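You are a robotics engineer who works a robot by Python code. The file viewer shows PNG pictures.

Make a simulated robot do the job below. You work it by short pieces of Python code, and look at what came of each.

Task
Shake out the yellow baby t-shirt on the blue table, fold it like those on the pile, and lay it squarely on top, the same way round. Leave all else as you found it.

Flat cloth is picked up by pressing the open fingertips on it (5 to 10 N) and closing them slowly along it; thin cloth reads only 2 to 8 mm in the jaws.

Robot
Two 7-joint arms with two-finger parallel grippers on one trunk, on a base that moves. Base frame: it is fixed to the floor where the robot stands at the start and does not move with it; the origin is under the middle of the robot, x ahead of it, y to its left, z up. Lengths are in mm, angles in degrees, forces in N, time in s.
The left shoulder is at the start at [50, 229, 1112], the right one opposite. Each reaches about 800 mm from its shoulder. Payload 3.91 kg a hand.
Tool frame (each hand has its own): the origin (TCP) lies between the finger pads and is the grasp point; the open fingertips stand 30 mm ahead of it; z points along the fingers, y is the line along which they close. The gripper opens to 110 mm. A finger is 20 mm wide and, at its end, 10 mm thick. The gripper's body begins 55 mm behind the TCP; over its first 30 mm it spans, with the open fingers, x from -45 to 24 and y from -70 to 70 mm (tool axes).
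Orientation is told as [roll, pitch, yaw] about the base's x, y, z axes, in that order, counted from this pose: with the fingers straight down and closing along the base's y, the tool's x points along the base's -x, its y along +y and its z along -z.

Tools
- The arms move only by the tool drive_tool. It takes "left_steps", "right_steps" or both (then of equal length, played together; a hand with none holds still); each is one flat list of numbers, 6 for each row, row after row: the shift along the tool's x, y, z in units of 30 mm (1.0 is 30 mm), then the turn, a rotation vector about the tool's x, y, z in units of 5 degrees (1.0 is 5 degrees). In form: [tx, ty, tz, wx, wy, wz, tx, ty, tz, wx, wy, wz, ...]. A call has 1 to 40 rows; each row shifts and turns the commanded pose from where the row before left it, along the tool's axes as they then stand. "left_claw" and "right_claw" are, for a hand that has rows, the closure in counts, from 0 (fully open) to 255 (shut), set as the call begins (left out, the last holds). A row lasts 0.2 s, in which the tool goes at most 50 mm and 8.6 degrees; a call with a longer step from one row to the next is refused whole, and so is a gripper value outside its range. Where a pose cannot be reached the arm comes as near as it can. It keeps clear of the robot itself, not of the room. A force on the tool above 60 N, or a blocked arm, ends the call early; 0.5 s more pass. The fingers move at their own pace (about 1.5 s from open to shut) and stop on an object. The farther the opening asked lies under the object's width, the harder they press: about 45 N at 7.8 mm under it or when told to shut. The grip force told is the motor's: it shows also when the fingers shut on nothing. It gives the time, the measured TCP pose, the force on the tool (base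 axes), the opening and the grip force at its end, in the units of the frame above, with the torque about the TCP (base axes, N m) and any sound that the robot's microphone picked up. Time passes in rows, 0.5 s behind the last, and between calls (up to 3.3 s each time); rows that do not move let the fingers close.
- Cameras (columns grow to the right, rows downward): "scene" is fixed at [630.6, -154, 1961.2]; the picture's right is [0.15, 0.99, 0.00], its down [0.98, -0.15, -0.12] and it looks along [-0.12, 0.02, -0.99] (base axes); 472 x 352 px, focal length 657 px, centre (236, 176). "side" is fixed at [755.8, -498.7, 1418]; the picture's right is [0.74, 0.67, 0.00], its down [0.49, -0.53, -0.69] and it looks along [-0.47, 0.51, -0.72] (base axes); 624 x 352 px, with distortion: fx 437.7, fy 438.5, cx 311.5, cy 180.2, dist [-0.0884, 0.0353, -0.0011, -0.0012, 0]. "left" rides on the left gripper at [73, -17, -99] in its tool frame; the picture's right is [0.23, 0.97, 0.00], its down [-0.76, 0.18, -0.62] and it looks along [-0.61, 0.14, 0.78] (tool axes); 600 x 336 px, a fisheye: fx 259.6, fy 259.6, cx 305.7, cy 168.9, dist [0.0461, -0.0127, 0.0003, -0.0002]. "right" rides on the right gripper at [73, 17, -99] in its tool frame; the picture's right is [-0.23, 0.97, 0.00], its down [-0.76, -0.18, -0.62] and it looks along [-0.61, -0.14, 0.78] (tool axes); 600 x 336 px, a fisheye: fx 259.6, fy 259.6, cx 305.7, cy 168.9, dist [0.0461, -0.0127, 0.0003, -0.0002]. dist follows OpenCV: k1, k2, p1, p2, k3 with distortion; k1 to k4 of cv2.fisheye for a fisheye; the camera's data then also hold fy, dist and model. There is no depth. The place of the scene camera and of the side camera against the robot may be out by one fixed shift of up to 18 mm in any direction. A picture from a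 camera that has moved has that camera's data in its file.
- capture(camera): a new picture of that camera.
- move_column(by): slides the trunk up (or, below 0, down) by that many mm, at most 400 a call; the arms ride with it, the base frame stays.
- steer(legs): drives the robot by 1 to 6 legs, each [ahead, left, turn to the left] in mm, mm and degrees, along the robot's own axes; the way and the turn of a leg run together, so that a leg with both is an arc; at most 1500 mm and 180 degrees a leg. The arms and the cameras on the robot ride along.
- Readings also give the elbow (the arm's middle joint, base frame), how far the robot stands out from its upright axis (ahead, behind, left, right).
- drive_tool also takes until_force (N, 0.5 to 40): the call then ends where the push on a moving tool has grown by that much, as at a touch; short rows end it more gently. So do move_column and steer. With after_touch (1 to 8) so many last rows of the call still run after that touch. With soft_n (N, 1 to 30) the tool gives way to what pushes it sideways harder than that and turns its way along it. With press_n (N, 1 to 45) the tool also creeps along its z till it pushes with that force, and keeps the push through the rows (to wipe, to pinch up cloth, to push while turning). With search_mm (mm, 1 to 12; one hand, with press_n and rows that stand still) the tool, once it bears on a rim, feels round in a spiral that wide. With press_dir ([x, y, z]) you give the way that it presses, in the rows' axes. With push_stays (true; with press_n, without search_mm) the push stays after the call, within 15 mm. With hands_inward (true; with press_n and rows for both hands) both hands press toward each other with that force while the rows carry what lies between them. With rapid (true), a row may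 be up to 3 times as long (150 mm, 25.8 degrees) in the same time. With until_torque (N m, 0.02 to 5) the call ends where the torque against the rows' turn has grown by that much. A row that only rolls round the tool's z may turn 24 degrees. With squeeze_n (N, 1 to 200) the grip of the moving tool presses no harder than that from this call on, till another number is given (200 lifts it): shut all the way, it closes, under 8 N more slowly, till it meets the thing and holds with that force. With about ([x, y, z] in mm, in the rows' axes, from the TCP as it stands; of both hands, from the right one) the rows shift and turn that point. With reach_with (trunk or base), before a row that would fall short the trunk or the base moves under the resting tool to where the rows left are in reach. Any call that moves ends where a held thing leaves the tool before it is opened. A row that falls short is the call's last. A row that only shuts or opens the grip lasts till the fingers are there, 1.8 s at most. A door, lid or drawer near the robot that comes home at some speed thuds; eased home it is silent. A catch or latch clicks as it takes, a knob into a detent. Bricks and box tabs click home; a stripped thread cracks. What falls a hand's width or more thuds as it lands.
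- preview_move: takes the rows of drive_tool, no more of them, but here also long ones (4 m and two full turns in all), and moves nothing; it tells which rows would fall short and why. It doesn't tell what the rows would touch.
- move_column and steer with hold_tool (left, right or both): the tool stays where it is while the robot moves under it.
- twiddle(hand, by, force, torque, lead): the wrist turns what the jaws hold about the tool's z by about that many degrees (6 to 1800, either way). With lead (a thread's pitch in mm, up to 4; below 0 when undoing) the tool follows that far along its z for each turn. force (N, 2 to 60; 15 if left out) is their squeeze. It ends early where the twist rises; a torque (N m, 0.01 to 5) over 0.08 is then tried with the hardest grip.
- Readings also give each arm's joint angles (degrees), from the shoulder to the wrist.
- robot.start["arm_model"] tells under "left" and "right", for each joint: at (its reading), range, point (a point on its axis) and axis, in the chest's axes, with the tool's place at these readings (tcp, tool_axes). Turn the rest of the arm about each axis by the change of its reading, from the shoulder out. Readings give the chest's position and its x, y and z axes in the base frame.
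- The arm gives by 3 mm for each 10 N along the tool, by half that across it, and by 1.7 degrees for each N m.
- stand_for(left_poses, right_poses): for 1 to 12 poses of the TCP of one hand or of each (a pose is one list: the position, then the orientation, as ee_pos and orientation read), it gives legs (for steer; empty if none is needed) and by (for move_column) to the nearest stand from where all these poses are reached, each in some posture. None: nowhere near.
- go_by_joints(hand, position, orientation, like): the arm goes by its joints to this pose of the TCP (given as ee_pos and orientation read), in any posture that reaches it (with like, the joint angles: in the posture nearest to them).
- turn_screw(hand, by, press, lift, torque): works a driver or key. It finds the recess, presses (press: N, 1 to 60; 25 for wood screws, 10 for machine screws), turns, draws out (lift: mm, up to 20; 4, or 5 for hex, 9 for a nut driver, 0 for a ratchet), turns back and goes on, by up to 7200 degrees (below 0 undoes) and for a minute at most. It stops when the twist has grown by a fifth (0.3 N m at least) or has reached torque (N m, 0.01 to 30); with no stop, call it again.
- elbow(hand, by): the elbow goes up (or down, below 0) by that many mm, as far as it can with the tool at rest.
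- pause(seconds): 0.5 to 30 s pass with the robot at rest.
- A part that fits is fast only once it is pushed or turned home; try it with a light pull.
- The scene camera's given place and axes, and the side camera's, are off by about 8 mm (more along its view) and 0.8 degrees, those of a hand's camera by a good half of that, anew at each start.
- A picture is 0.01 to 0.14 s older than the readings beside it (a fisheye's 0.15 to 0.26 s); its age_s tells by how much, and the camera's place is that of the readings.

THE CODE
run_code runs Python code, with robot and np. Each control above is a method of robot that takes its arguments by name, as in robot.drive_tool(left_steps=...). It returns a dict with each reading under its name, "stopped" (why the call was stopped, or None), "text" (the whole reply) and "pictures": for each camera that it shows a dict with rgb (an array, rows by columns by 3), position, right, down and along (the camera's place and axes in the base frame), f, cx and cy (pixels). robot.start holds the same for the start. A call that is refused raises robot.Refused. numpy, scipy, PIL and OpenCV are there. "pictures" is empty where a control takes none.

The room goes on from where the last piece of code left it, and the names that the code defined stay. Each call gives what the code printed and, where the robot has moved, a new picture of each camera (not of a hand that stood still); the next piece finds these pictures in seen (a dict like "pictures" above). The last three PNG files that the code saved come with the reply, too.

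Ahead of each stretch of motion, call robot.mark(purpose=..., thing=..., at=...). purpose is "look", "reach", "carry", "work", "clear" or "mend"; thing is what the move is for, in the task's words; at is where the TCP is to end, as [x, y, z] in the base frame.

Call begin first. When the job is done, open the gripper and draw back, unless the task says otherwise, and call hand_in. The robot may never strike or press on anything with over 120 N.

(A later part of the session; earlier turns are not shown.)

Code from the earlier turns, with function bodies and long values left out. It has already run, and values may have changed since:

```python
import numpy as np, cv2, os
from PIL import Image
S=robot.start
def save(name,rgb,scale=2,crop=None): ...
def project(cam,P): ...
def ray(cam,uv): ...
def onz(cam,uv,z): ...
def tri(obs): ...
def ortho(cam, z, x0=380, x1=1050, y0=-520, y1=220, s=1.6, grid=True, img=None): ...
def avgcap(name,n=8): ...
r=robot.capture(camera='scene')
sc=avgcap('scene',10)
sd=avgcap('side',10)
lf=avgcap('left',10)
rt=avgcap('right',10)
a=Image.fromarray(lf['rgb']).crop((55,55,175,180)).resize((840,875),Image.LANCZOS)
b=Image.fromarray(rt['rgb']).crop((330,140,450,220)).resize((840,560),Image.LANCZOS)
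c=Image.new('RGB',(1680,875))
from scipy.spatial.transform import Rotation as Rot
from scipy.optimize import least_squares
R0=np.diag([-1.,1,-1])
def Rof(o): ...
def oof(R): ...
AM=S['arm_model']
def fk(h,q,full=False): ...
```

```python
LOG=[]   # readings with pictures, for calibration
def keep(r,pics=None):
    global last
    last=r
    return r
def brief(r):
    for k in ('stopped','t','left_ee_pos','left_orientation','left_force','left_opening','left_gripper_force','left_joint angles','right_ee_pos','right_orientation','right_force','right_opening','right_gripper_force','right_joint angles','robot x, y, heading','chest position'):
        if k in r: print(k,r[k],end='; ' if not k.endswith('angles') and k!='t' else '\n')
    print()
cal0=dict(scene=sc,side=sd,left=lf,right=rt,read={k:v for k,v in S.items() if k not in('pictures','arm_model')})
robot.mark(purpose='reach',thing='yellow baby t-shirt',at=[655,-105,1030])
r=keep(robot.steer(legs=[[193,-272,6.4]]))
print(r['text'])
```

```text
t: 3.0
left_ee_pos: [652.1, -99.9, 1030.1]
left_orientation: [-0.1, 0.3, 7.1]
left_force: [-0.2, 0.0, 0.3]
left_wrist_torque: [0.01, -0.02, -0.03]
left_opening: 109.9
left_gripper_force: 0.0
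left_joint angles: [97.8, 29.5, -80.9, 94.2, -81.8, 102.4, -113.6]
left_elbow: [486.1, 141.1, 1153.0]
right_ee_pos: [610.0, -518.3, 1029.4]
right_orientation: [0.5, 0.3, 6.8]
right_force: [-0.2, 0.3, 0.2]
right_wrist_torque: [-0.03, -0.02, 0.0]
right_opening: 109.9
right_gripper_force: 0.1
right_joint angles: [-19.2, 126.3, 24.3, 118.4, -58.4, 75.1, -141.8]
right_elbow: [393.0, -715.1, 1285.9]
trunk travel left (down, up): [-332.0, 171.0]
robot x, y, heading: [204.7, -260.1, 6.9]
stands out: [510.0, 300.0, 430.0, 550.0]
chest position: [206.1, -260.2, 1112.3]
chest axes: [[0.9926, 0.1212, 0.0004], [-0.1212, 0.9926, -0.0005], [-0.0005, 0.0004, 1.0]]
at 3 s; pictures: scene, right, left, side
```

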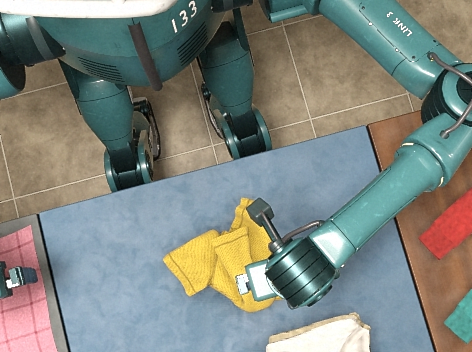

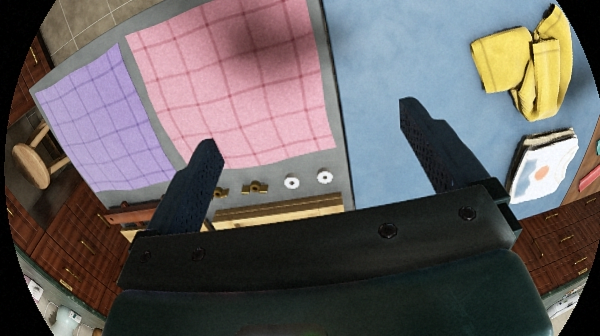

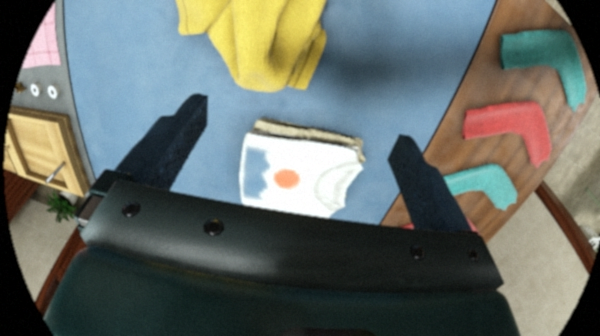

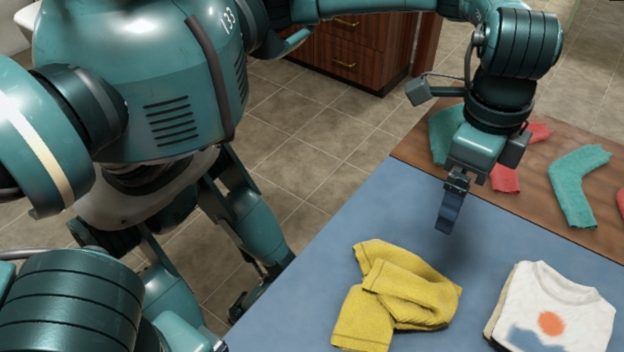

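```python
sc1=avgcap('scene',6); sd1=avgcap('side',6); lf1=avgcap('left',10); rt1=avgcap('right',10)
cal1=dict(scene=sc1,side=sd1,left=lf1,right=rt1,read={k:v for k,v in last.items() if k!='pictures'})
save('a.png',lf1['rgb'],6,(160,0,400,225))
save('b.png',rt1['rgb'],6,(440,0,600,215))
save('c.png',lf1['rgb'],2.5)
```

```text
at 3 s; pictures: a.png, b.png, c.png
```

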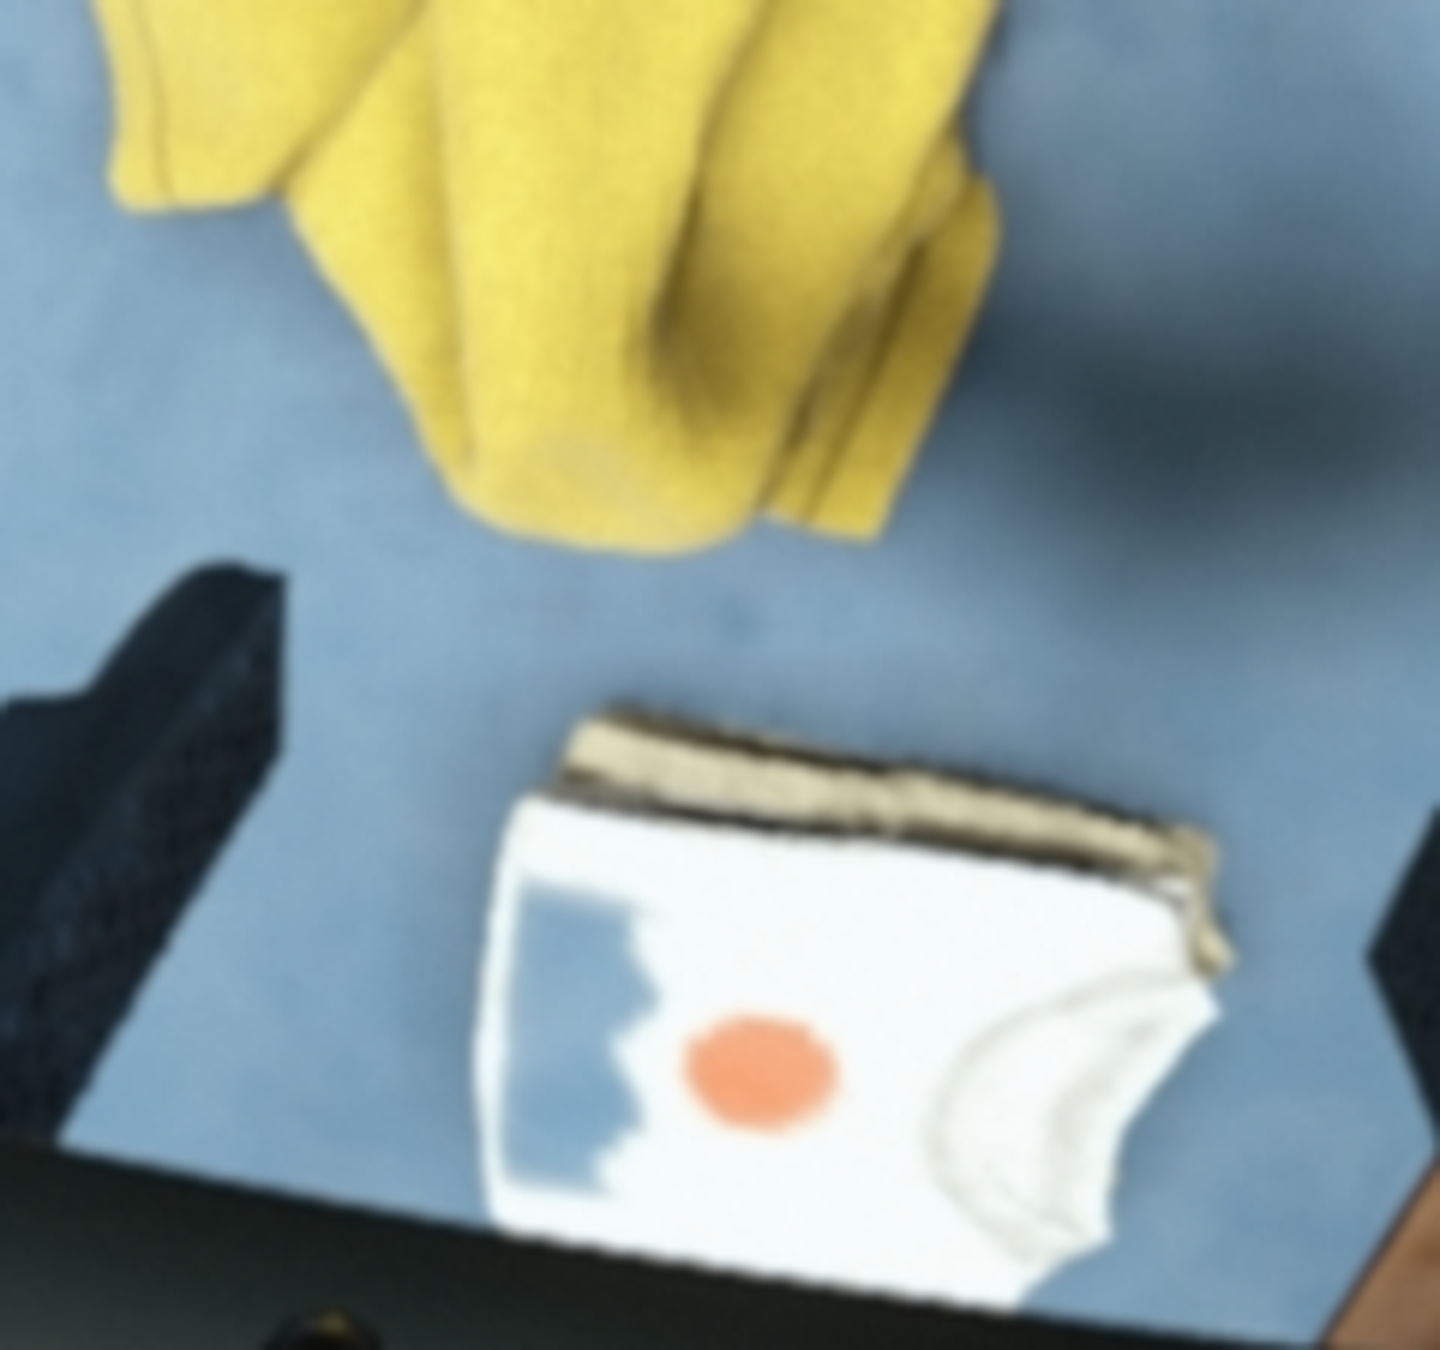

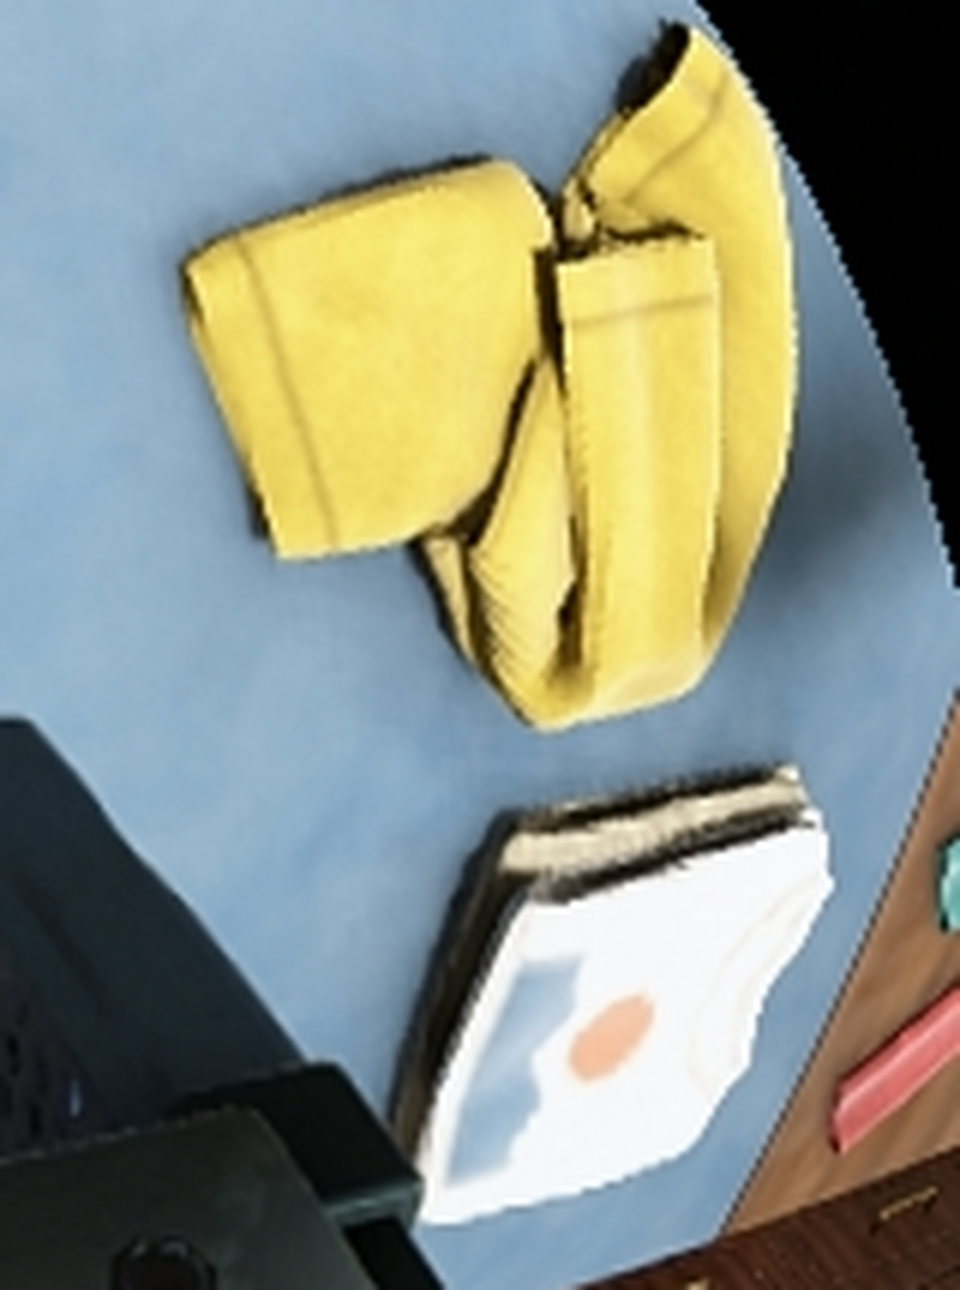

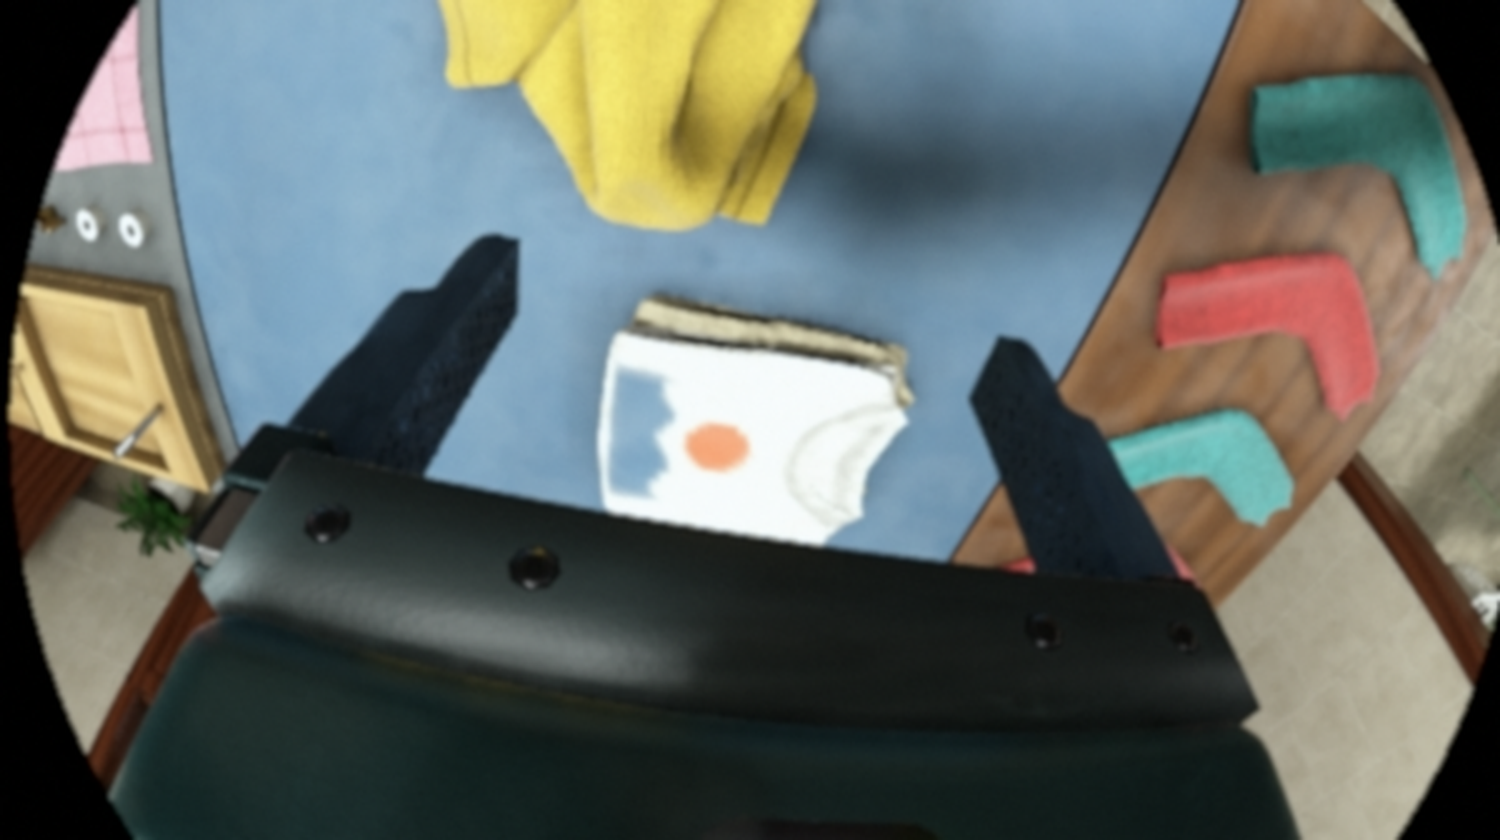

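```python
V={'sc':('scene',sc),'sd':('side',sd),'l0':('left',lf),'r0':('right',rt),'l1':('left',lf1),'r1':('right',rt1)}
A=lambda u,v:(150+u/8,185+v/8); B=lambda u,v:(320+u/8,225+v/8); L0=lambda u,v:(55+u/7,55+v/7); RR0=lambda u,v:(330+(u-840)/7,140+v/7)
L1=lambda u,v:(160+u/6,v/6); R1=lambda u,v:(440+u/6,v/6); SP=lambda u,v:(460+u/6,240+v/6)
t3=lambda u,v:(u/3,v/3); t2=lambda u,v:(u/2.5,v/2.5)
F={'FL':dict(sc=t3(1102,378),sd=t2(974,390),l0=t2(768,53),r0=t2(1376,155)),
'FR':dict(sc=t3(118,640),r0=t2(552,375)),
'cuffR_top':dict(sc=A(103,597),sd=B(88,950),l0=L0(85,395),r0=RR0(928,345),r1=R1(186,265)),
'cuffR_low':dict(sc=A(318,890),l1=L1(118,207),r1=R1(278,558),l0=L0(207,638)),
'a':dict(sc=A(772,335),sd=B(462,262),l0=L0(497,372),r1=R1(712,238)),
'b':dict(sc=A(488,445),sd=B(335,505),l0=L0(250,420),r1=R1(558,265)),
'tip':dict(sc=A(730,102),sd=B(260,177),r1=R1(692,25)),
'd_far':dict(sc=A(1130,888),sd=B(1143,510),l1=L1(882,540)),
'd_near':dict(sc=A(1030,525),l1=L1(972,178)),
'sun':dict(sd=SP(548,500),l1=L1(762,1073),r1=R1(612,1038)),
'pNR':dict(sd=SP(192,578),l1=L1(525,797),r1=R1(528,902),sc=t3(800,1040)),
'colN':dict(sd=SP(488,122),l1=L1(1220,1015),r1=R1(832,885)),
'colF':dict(sd=SP(805,285),l1=L1(1112,1238),r1=R1(750,1065)),
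'pFL':dict(sd=SP(936,425),r1=R1(698,1155)),
's1a':dict(sc=t3(1193,511),sd=t2(1088,412),l0=t2(803,237),l1=t2(1254,88)),
's1b':dict(sc=t3(1255,564),sd=t2(1148,413),l0=t2(838,316),l1=t2(1257,172)),
's2a':dict(sc=t3(1259,715),sd=t2(1233,477),l0=t2(775,423),l1=t2(1163,278)),
's2b':dict(sc=t3(1318,777),sd=t2(1298,481),l0=t2(798,480),l1=t2(1160,346)),
}
def tip(rd,h,s,op=None):
    op=rd[h+'_opening'] if op is None else op
    return np.array(rd[h+'_ee_pos'])+Rof(rd[h+'_orientation'])@np.array([0,s*(op/2+4),30])
K=[('sd',tip(S,'left',-1),t2(1005,237)),('sd',tip(S,'left',1),t2(1102,167)),('sd',tip(S,'right',-1),t2(405,512)),('sd',tip(S,'right',1),t2(585,392)),
   ('sc',tip(S,'right',1),t3(474,298)),('sc',tip(S,'left',-1),t3(1080,390)),('sd',tip(cal1['read'],'left',-1),(442,231))]
names=['scene','side','left','right']
CORR={n:np.zeros(6) for n in names}
def fix(cam,name,c=None):
    c=CORR[name] if c is None else c
    M=np.array([cam['right'],cam['down'],cam['along']]).T
    M2=M@Rot.from_rotvec(np.radians(c[3:])).as_matrix()
    o=dict(cam); o['position']=cam['position']+M@c[:3]; o['right'],o['down'],o['along']=M2.T
    return o
def bundle(F,K,ZK={},verbose=True):
    keys=list(F); X0=[tri([(fix(V[v][1],V[v][0]),uv) for v,uv in F[k].items()])[0] for k in keys]
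    def res(p,pr=False):
        C={n:p[6*i:6*i+6] for i,n in enumerate(names)}
        cams={v:fix(c,n,C[n]) for v,(n,c) in V.items()}
        out=[]
        for j,k in enumerate(keys):
            X=p[24+3*j:27+3*j]; e=[project(cams[v],X)[0]-uv for v,uv in F[k].items()]
            if pr: print(k,X,np.round(np.linalg.norm(e,axis=1),1))
            out+=list(np.ravel(e)/0.8)
            if k in ZK: out.append((X[2]-ZK[k])/1.5)
        for v,X,uv in K:
            e=project(cams[v],X)[0]-uv
            if pr: print('known',v,e)
            out+=list(e/2.5)
        for n in names:
            sp,sr=(10,.6) if n in('scene','side') else (3,.35)
            out+=list(C[n][:3]/sp)+list(C[n][3:]/sr)
        return np.array(out)
    p0=np.r_[np.concatenate([CORR[n] for n in names]),np.ravel(X0)]
    s=least_squares(res,p0,loss='soft_l1')
    for i,n in enumerate(names): CORR[n]=s.x[6*i:6*i+6]; print(n,np.round(CORR[n],2).tolist())
    if verbose: res(s.x,True)
    return {k:s.x[24+3*j:27+3*j] for j,k in enumerate(keys)}
PT=bundle(F,K)
```

```text
scene [-10.21, -5.19, 15.6, 0.13, -0.13, 0.25]
side [-2.89, 1.69, -7.43, 0.22, -0.05, -0.2]
left [0.75, 0.48, 0.76, 0.01, -0.35, 0.64]
right [0.44, 0.48, -3.35, -0.03, 0.03, -0.19]
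FL [425.1  99.8 799.3] [1.2 0.8 0.8 0.4]
FR [ 487.1 -493.   782.8] [2.9 9. ]
cuffR_top [ 601.3 -291.2  807.8] [0.5 0.7 1.1 1.3 0.9]
cuffR_low [ 669.7 -256.1  816.3] [1.6 0.4 0.2 2.1]
a [ 569.7 -137.4  829.1] [1.5 1.2 1.4 1. ]
b [ 584.6 -202.4  836.5] [0.5 0.6 0.1 0.3]
tip [ 518.6 -140.4  814.9] [0.1 0.2 0.1]
d_far [697.9 -81.8 809.1] [0.7 0.3 0.3]
d_near [618.3 -91.1 808.9] [0. 0.]
sun [827.9 -66.1 837.1] [0.7 0.6 0.3]
pNR [ 770.6 -139.   834.2] [0.3 0.3 0.7 0.1]
colN [772.8  32.4 836. ] [0.4 0.4 0.6]
colF [857.6  43.7 831.7] [0.2 0.2 0.6]
pFL [895.1  19.9 838.7] [0.5 2. ]
s1a [512.7 137.7 806.6] [0.6 0.2 0.2 1. ]
s1b [551.3 166.8 811. ] [0.7 0.6 1.2 0.1]
s2a [636.8 151.6 807.4] [0.6 0.5 0.3 0.7]
s2b [676.7 176.9 812.5] [0.5 0.3 0.4 0.3]
known sd [1.7 0. ]
known sd [-1.1  0.7]
known sd [ 1.  -1.2]
known sd [-1.2  0.3]
known sc [-2.8 -1.1]
known sc [ 1.3 -1.9]
known sd [ 1.6 -0.1]
at 3 s; pictures: none, as the robot has not moved
```

```python
del F['FR']; PT=bundle(F,K,verbose=False)
def C(v): return fix(V[v][1],V[v][0])
def row(ims): 
    h=max(i.shape[0] for i in ims)
    return np.hstack([np.pad(i,((0,h-i.shape[0]),(0,6),(0,0))) for i in ims])
def out(name,im): Image.fromarray(im).save(name)
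out('a.png',row([ortho(C(v),809,500,740,-320,-40,3) for v in('sc','l1')]))
out('b.png',row([ortho(C(v),836,720,940,-170,70,2.4) for v in('sd','l1','r1')]))
out('c.png',row([ortho(C(v),800,400,1150,-560,200,1.1) for v in('r1','l1')]))
```

```text
scene [-3.06, -4.1, 11.23, 0.2, -0.53, 0.29]
side [-2.95, 1.93, -7.53, 0.24, -0.07, -0.23]
left [0.38, 0.82, 0.19, 0.03, -0.35, 0.6]
right [0.63, 0.35, -1.25, -0.06, 0.24, -0.2]
at 3 s; pictures: a.png, b.png, c.png
```

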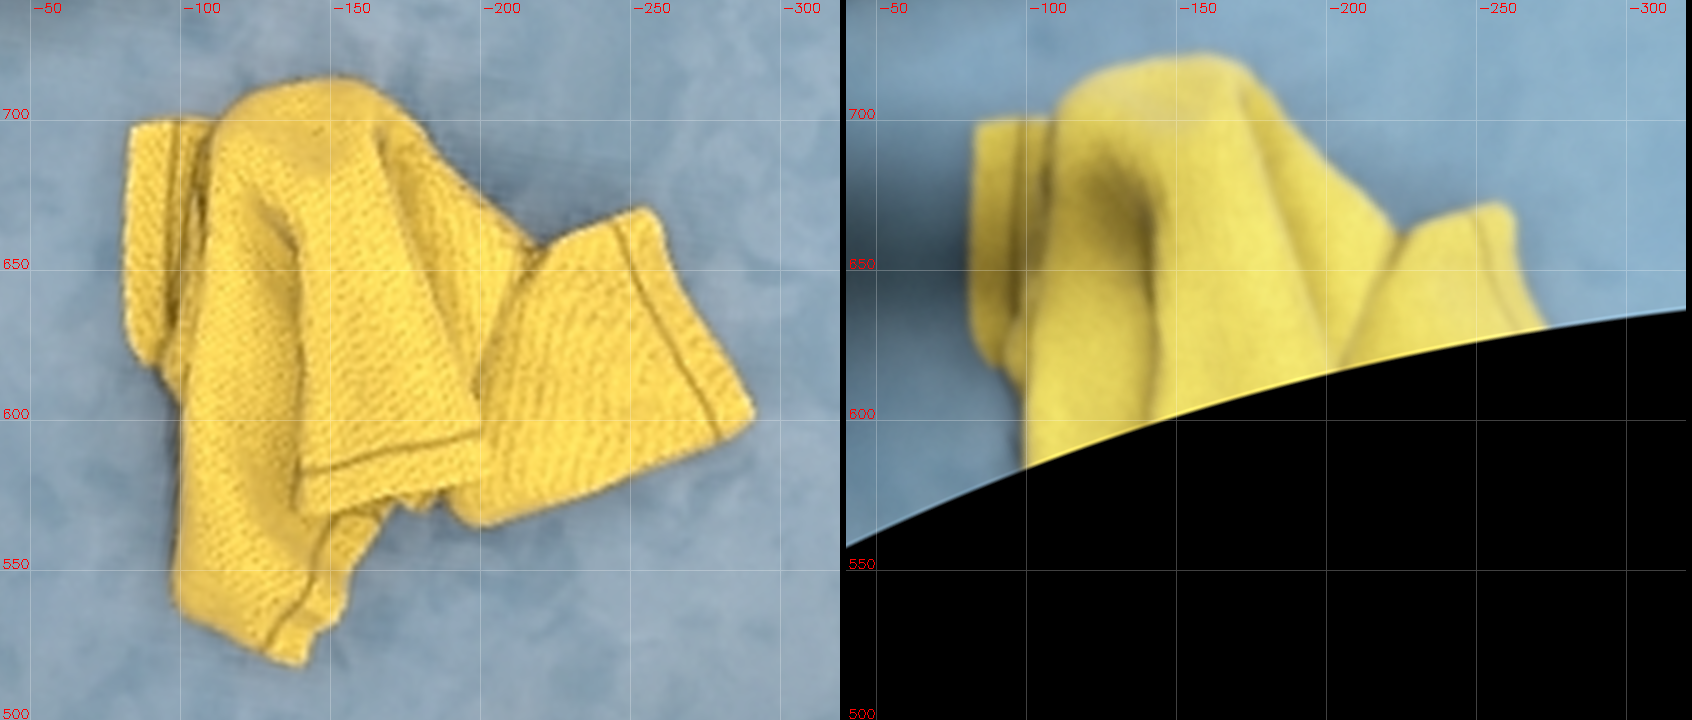

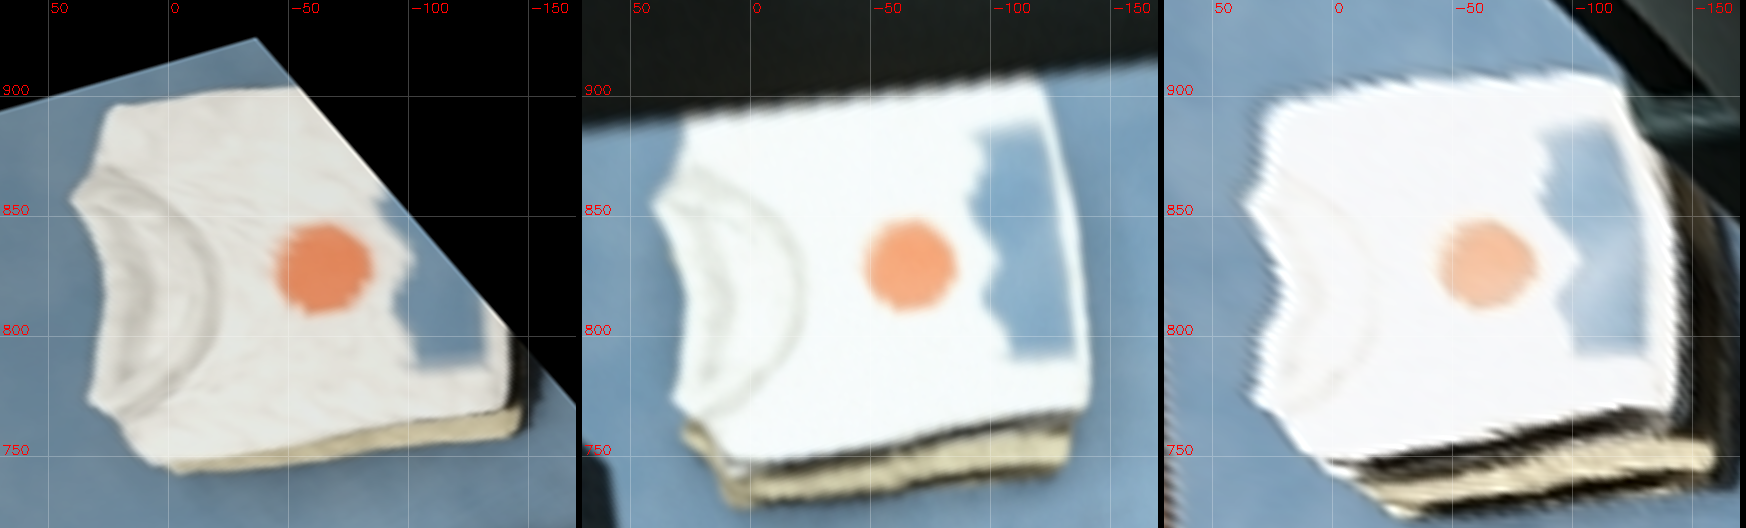

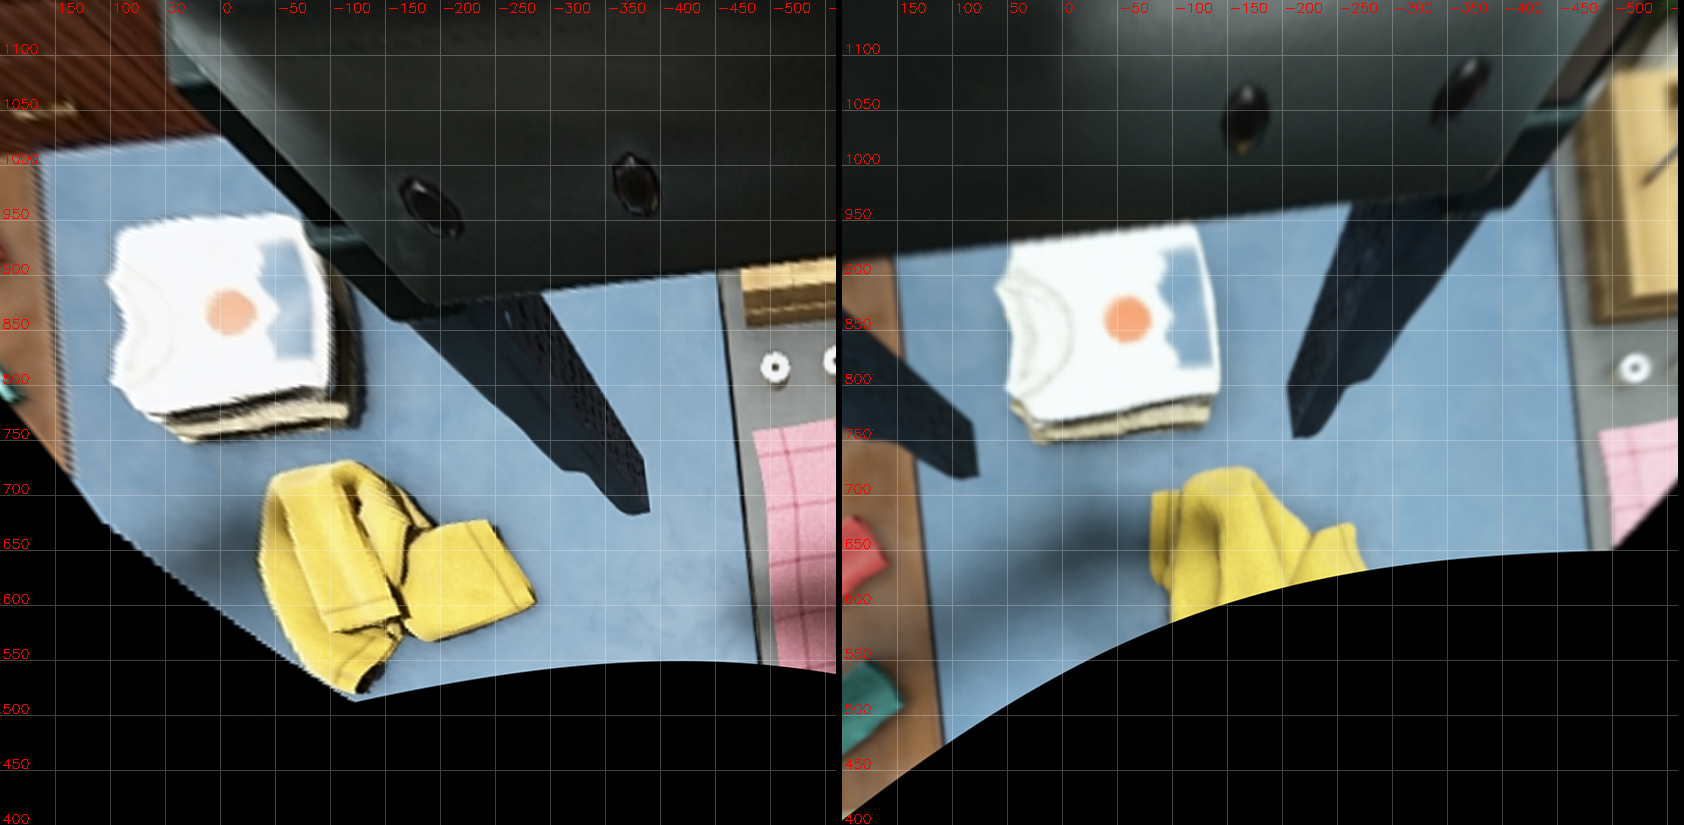

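```python
from scipy.interpolate import PchipInterpolator, CubicSpline
ZT=800.
def pose(h,r=None):
    r=r or last
    return np.array(r[h+'_ee_pos'],float),Rof(r[h+'_orientation'])
def Rz(a): return Rot.from_euler('z',a,degrees=True).as_matrix()
def Rax(ax,a): 
    ax=np.array(ax,float); return Rot.from_rotvec(ax/np.linalg.norm(ax)*np.radians(a)).as_matrix()
def ori(yaw,lean=0,lean_dir=0):
    # fingers down at this yaw; the top of the hand leans by `lean` toward heading lean_dir
    d=np.radians(lean_dir)
    return Rax([-np.sin(d),np.cos(d),0],lean)@Rz(yaw)@R0
def rows_from(poses):
    o=[]
    for (p,R),(q,Q) in zip(poses[:-1],poses[1:]):
        o.append(np.r_[R.T@(q-p)/30, np.degrees(Rot.from_matrix(R.T@Q).as_rotvec())/5])
    return np.array(o)
def ease(n,k=.25):
    t=(np.arange(n)+.5)/n; v=np.minimum(1,np.minimum(t,1-t)/k+.15); return np.r_[0,np.cumsum(v)/v.sum()]
def dense(start,wps,ts,s):
    P=np.array([start[0]]+[np.array(w[0],float) for w in wps]); Rs=[start[1]]+[w[1] for w in wps]
    f=PchipInterpolator(ts,P) if len(P)>2 else (lambda t:P[0]+(P[1]-P[0])*t)
    o=[]
    for t in s:
        t=min(t,1.); i=min(np.searchsorted(ts,t,side='right')-1,len(ts)-2); a=(t-ts[i])/(ts[i+1]-ts[i])
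        rv=Rot.from_matrix(Rs[i].T@Rs[i+1]).as_rotvec()
        o.append((np.array(f(t)),Rs[i]@Rot.from_rotvec(rv*a).as_matrix()))
    return o
def plan(left=None,right=None,v=35,w=7.5,n=None,start=None):
    W={h:x for h,x in(('left',left),('right',right)) if x is not None}
    st={h:(start[h] if start else pose(h)) for h in W}
    m=len(next(iter(W.values()))); cost=np.zeros(m)
    for h,x in W.items():
        pr=st[h]
        for i,q in enumerate(x):
            cost[i]=max(cost[i],np.linalg.norm(np.array(q[0])-pr[0])/v,np.degrees(Rot.from_matrix(pr[1].T@q[1]).magnitude())/w,1e-3); pr=(np.array(q[0],float),q[1])
    ts=np.r_[0,np.cumsum(cost)/cost.sum()]; N=n or max(2,int(np.ceil(cost.sum()*1.2)))
    while True:
        D={h:dense(st[h],x,ts,ease(N)) for h,x in W.items()}; Rw={h:rows_from(d) for h,d in D.items()}
        if all(np.linalg.norm(r[:,:3],axis=1).max()*30<49 and np.linalg.norm(r[:,3:],axis=1).max()*5<8.5 for r in Rw.values()): break
        N+=1
    plan.D=D
    return {h+'_steps':[float(x) for x in r.ravel()] for h,r in Rw.items()}
def claw(op): return int(round(np.clip((110-op)/110*255,0,255)))
def drive(steps,**kw):
    r=keep(robot.drive_tool(**steps,**kw)); return r
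def pv(steps):
    r=robot.preview_move(**steps); print(len(next(iter(steps.values())))//6,'rows:',r['text'])
st=plan(left=[([648,-90,880],ori(90))],right=[([618,-330,940],ori(-45)),([620.5,-265.5,880],ori(-63))][1:])
pv(st)
st2=plan(left=[([648,-90,880],ori(90)),([648,-90,832],ori(90)),([620,-70,1000],ori(93)),([560,-50,1220],ori(97))],right=[([620.5,-265.5,880],ori(-63)),([620.5,-265.5,832],ori(-63)),([620,-330,1000],ori(-75)),([600,-400,1220],ori(-83))],v=45)
pv(st2)
```

```text
14 rows: right hand would fall short: row 10, 11, 12, 13, 14 (row 10: joint 1, 2 at its end (1 is at the shoulder); short by 5.0 mm and 1.0 degrees; another posture of the arm reaches the last pose; with reach_with the robot looks for a place from which the rows are in reach)
32 rows: right hand would fall short: row 11, 12, 13, 14, 15, 16, 17, 18, 30, 31, 32 (row 11: joint 1, 2 at its end (1 is at the shoulder); short by 7.0 mm and 2.0 degrees; another posture of the arm reaches the last pose; with reach_with the robot looks for a place from which the rows are in reach)
at 3 s; pictures: scene, side
```

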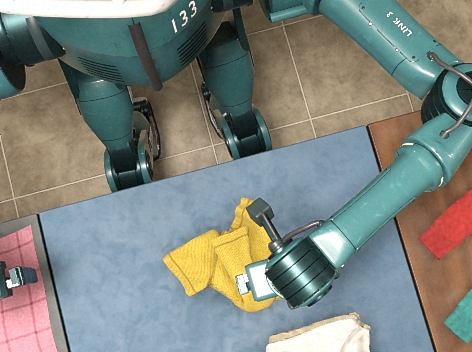

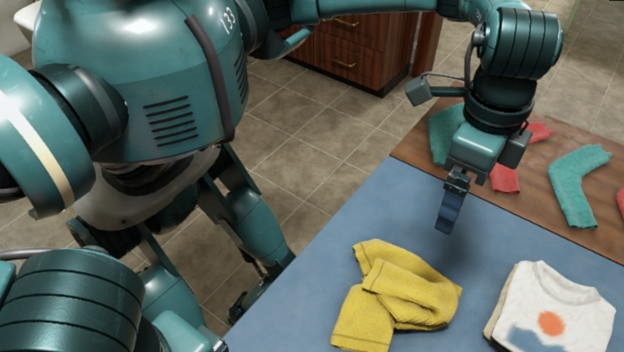

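```python
def chest(r=None):
    r=r or last
    return np.array(r['chest position'],float),np.array(r['chest axes'],float).T
def ik(h,P,R,q0,wq=0.02,ch=None,qref=None):
    c,M=ch or chest(); Pl=M.T@(np.array(P,float)-c); Rl=M.T@R
    rg=np.array(AM[h]['range']); q0=np.clip(np.array(q0,float),rg[:,0]+1.1,rg[:,1]-1.1); qref=q0 if qref is None else np.array(qref,float)
    def res(q):
        p,r=fk(h,q); return np.r_[p-Pl,np.degrees(Rot.from_matrix(r.T@Rl).as_rotvec())*3,(q-qref)*wq]
    s=least_squares(res,q0,bounds=(rg[:,0]+1,rg[:,1]-1),max_nfev=60)
    e=np.linalg.norm(res(s.x)[:6]); el=M@fk(h,s.x,True)[2][3]+c
    return s.x,e,el
rng=np.random.default_rng(0)
Pg,Rg=[620.5,-275,950],ori(-63)
rg=np.array(AM['right']['range'])
sol=[]
for i in range(40):
    q,e,el=ik('right',Pg,Rg,rng.uniform(rg[:,0],rg[:,1]),0.005)
    if e<1: sol.append((q,el))
for q,el in sorted(sol,key=lambda s:(s[0][5]>0,s[0][0])): print(np.round(q),np.round(el))
```

```text
[  70.   22.  -62.  107.   77. -114.  147.] [ 573. -548. 1022.]
[  70.   22.  -62.  107.   77. -114.  147.] [ 573. -548. 1022.]
[  70.   22.  -62.  107.   77. -114.  147.] [ 573. -548. 1022.]
[ 86.  27. -80. 107.  89. -98. 149.] [ 581. -570. 1096.]
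[ 93.  28. -89. 107.  94. -92. 149.] [ 580. -573. 1130.]
[103.  27. -99. 107. 100. -83. 148.] [ 575. -571. 1171.]
[ 114.   24. -112.  107.  108.  -73.  145.] [ 564. -559. 1222.]
[  70.   22.  -62.  107. -103.  114.  -33.] [ 573. -548. 1022.]
[ 85.  27. -79. 107. -92.  99. -31.] [ 581. -569. 1092.]
[ 86.  27. -80. 107. -91.  99. -31.] [ 581. -570. 1094.]
[ 103.   27. -100.  107.  -80.   83.  -32.] [ 575. -570. 1175.]
[ 109.   26. -107.  107.  -76.   78.  -33.] [ 570. -565. 1199.]
[ 140.    3. -146.  107.  -33.   45.  -59.] [ 493. -458. 1341.]
at 3 s; pictures: none, as the robot has not moved
```

```python
Pg=[615,-330,960]
q,e,el=ik('right',Pg,ori(-63),[85,32,-85,107,-88,92,-35],0.02); print(q,e,el)
# the tool's way for a straight line in joint space
q0=np.array(last['right_joint angles']); c,M=chest()
for a in np.linspace(0,1,6):
    p,R,pts=fk('right',q0+(q-q0)*a,True); print(round(a,1),M@p+c,M@pts[3]+c)
robot.mark(purpose='reach',thing='yellow baby t-shirt, right sleeve',at=[620,-266,832])
r=keep(robot.go_by_joints(hand='right',position=Pg,orientation=[0,0,-63],like=[float(x) for x in q])); brief(r)
st=plan(left=[([648,-90,878],ori(90))],right=[([620.5,-265.5,878],ori(-63))])
pv(st)
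```

```text
[ 90.   37.8 -82.9 113.9 -87.1  96.4 -33.8] 0.0012761130512173942 [ 559.7 -623.5 1115.3]
0.0 [ 610.2 -517.8 1030. ] [ 392.2 -714.9 1286.2]
0.2 [ 600.6 -588.3 1013.2] [ 334.2 -770.8 1213.3]
0.4 [ 599.9 -574.   967.7] [ 338.8 -787.  1119.2]
0.6 [ 612.6 -494.1  940.2] [ 402.6 -762.2 1053.5]
0.8 [ 617.3 -397.3  943.4] [ 491.8 -703.5 1051. ]
1.0 [ 615. -330.  960.] [ 559.7 -623.5 1115.3]
stopped None; t 7.2
left_ee_pos [652.8, -100.7, 1029.8]; left_orientation [-0.1, 0.3, 7.1]; left_force [0.2, -0.2, 0.1]; left_opening 109.9; left_gripper_force 0.0; left_joint angles [98.3, 29.4, -80.6, 93.9, -81.4, 102.9, -113.7]
right_ee_pos [614.9, -330.3, 959.7]; right_orientation [-0.1, -0.1, -62.9]; right_force [-0.3, -0.1, -0.2]; right_opening 109.9; right_gripper_force 0.0; right_joint angles [89.9, 37.5, -81.8, 113.7, -86.8, 97.6, -33.7]
robot x, y, heading [204.9, -260.4, 6.9]; chest position [206.7, -260.8, 1106.8]; 
14 rows: every row is in reach
at 7 s; pictures: scene, right, side
```

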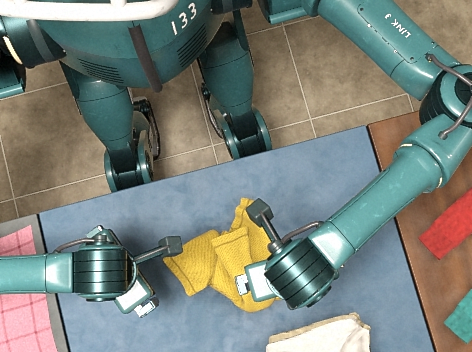

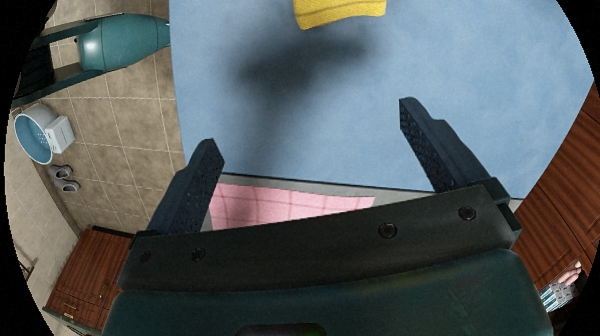

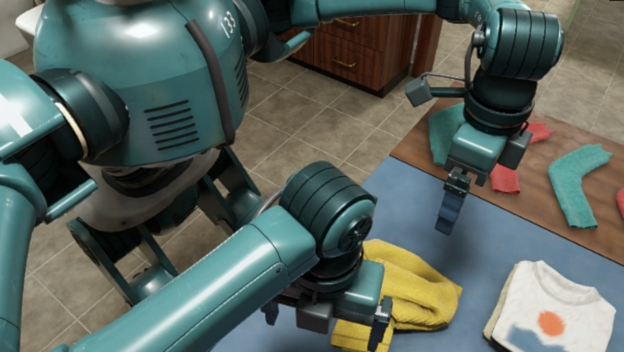

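```python
robot.mark(purpose='reach',thing='yellow baby t-shirt, both sleeve ends',at=[648,-90,832])
st=plan(left=[([650,-88,925],ori(80)),([648,-90,875],ori(90))],right=[([617,-305,915],ori(-63)),([620.5,-266,875],ori(-63))])
r=drive(st,left_claw=claw(42),right_claw=claw(42)); brief(r)
def snap(n=4,cams=('scene','side','left','right')):
    return {c:fix(avgcap(c,n),c) for c in cams}
def mark_tips(im,h,x0,x1,y0,y1,s,z=None,P=None,R=None,op=None):
    p,Rr=pose(h); p=p if P is None else np.array(P,float); Rr=Rr if R is None else R; op=last[h+'_opening'] if op is None else op
    for sg in(-1,1):
        pts=[p+Rr@np.array([a,sg*(op/2+b),30]) for a,b in((-10,0),(10,0),(10,10),(-10,10))]
        cv2.polylines(im,[np.array([[(y1-q[1])*s,(x1-q[0])*s] for q in pts]).round().astype(np.int32)],True,(255,0,0),1)
    return im
I=snap()
box=(570,730,-170,-20,5); a=mark_tips(ortho(I['left'],809,*box),'left',*box)
box=(550,710,-340,-190,5); b=mark_tips(ortho(I['right'],812,*box),'right',*box)
out('a.png',row([a,b]))
```

```text
stopped None; t 10.5
left_ee_pos [648.0, -89.8, 874.7]; left_orientation [0.0, -0.1, 90.1]; left_force [0.2, -0.2, 0.2]; left_opening 42.2; left_gripper_force 0.1; left_joint angles [85.9, 33.1, -91.9, 99.2, -94.1, 86.6, -30.6]
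right_ee_pos [621.7, -265.6, 875.1]; right_orientation [-0.1, -0.2, -62.9]; right_force [-0.2, 0.1, -0.1]; right_opening 42.2; right_gripper_force 0.0; right_joint angles [82.2, 25.7, -88.2, 105.0, -97.2, 90.5, -30.9]
robot x, y, heading [204.9, -260.4, 6.9]; chest position [206.6, -260.7, 1104.7];
at 10 s; pictures: scene, right, left, side, a.png
```

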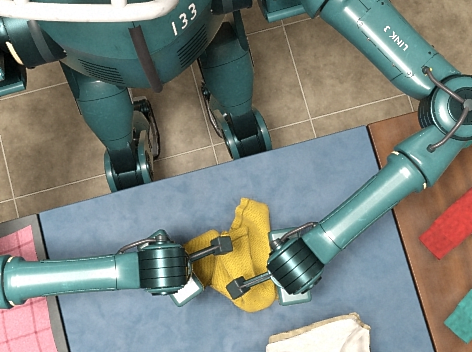

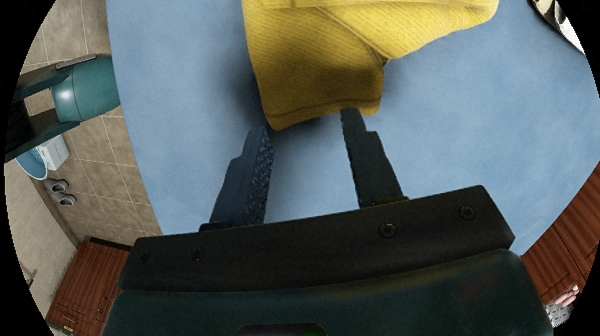

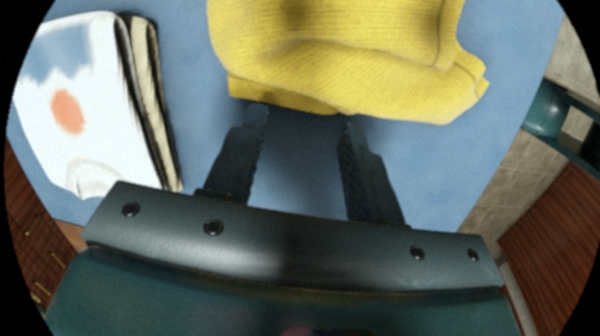

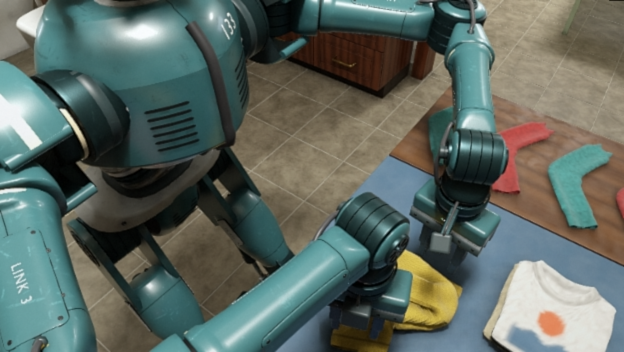

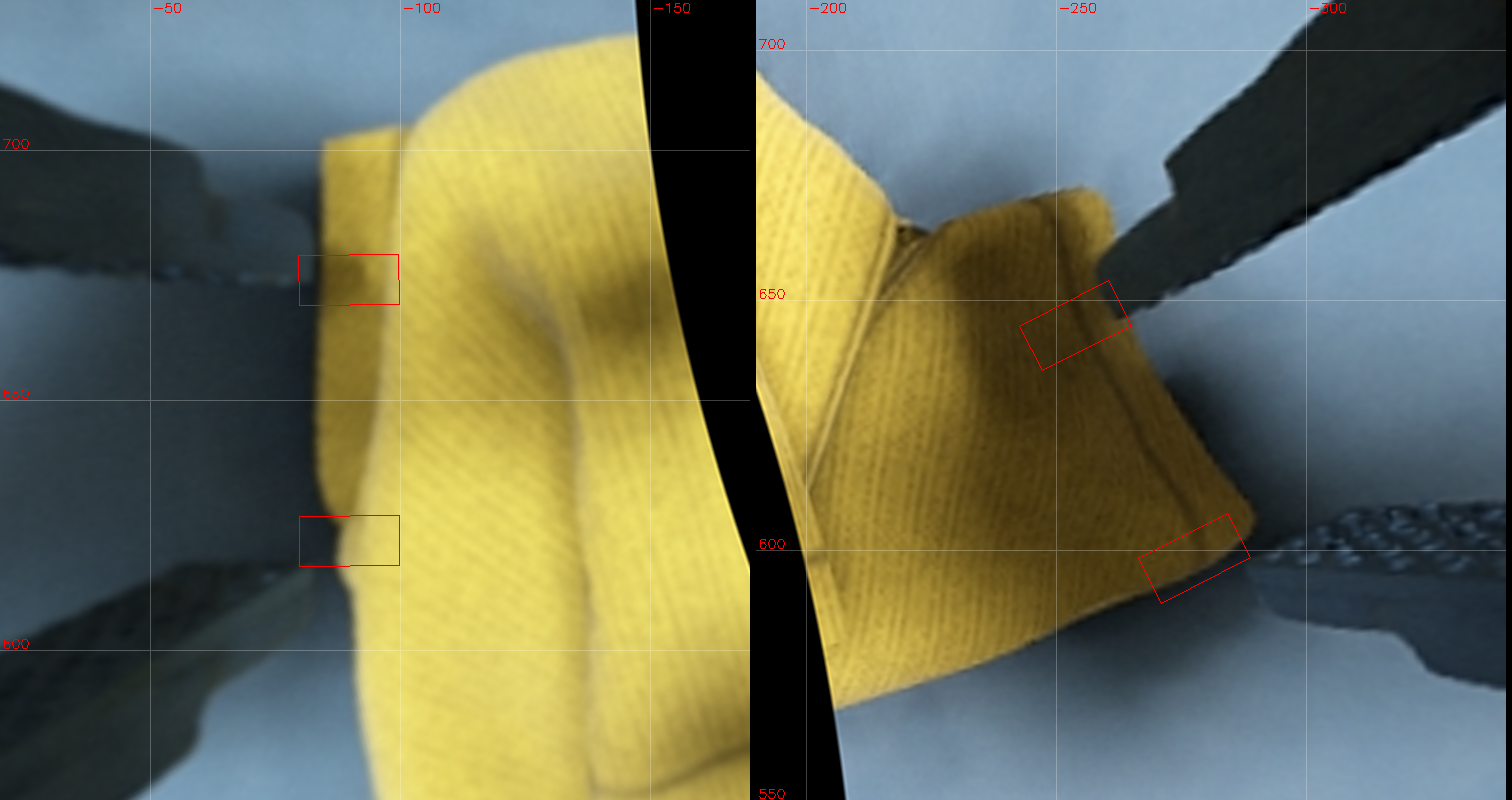

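```python
I_pile_side=I['left']
def zeros(n,hs=('left','right')): return {h+'_steps':[0.]*(6*n) for h in hs}
st=plan(left=[([656,-91,860],ori(90)),([656,-91.5,838],ori(90))],right=[([625,-261,860],ori(-63)),([625,-261,838],ori(-63))],v=12)
r=drive(st); brief(r)
r=drive(zeros(6),press_n=7); print(r['text'])
I=snap(2,('left','right'))
out('a.png',np.vstack([cv2.resize(I[h]['rgb'][:220,100:500],None,fx=3,fy=3,interpolation=cv2.INTER_CUBIC) for h in('left','right')]))
```

```text
stopped None; t 11.6
left_ee_pos [656.3, -91.8, 838.3]; left_orientation [0.0, -0.1, 90.1]; left_force [0.1, -0.1, 0.4]; left_opening 42.2; left_gripper_force 0.1; left_joint angles [81.0, 31.2, -93.7, 95.1, -98.5, 82.6, -32.2]
right_ee_pos [624.5, -261.1, 838.5]; right_orientation [0.3, 0.3, -62.9]; right_force [-0.3, 0.1, -0.1]; right_opening 42.2; right_gripper_force 0.2; right_joint angles [77.8, 24.8, -91.3, 102.3, -102.3, 85.7, -32.1]
robot x, y, heading [204.9, -260.4, 6.9]; chest position [206.7, -260.7, 1114.8]; 
t: 13.1
left_ee_pos: [656.3, -91.7, 833.4]
left_orientation: [0.1, -0.1, 90.1]
left_force: [0.2, 0.8, 6.9]
left_mean force: [0.2, 0.47, 4.13]
left_wrist_torque: [-0.04, 0.13, -0.02]
left_opening: 42.2
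left_gripper_force: 0.0
left_joint angles: [80.5, 31.1, -93.9, 94.7, -98.9, 82.1, -32.4]
left_elbow: [481.0, 148.1, 1068.1]
right_ee_pos: [624.1, -261.1, 833.2]
right_orientation: [0.5, 0.4, -62.9]
right_force: [-0.7, -0.5, 6.7]
right_mean force: [-0.42, -0.1, 3.62]
right_wrist_torque: [0.04, -0.12, -0.01]
right_opening: 42.2
right_gripper_force: 0.1
right_joint angles: [77.2, 24.8, -91.6, 102.1, -103.1, 85.1, -32.1]
right_elbow: [578.1, -559.0, 1050.1]
left joints allow a turn about the tool's z of: [140.0, -210.0]
right joints allow a turn about the tool's z of: [220.0, -140.0]
trunk travel left (down, up): [-332.0, 171.0]
robot x, y, heading: [204.9, -260.4, 6.9]
stands out: [530.0, 300.0, 430.0, 400.0]
chest position: [206.0, -260.9, 1114.8]
chest axes: [[0.9926, 0.1211, 0.0009], [-0.1211, 0.9926, 0.0001], [-0.0009, -0.0002, 1.0]]
at 13 s; pictures: scene, right, left, side, a.png
```

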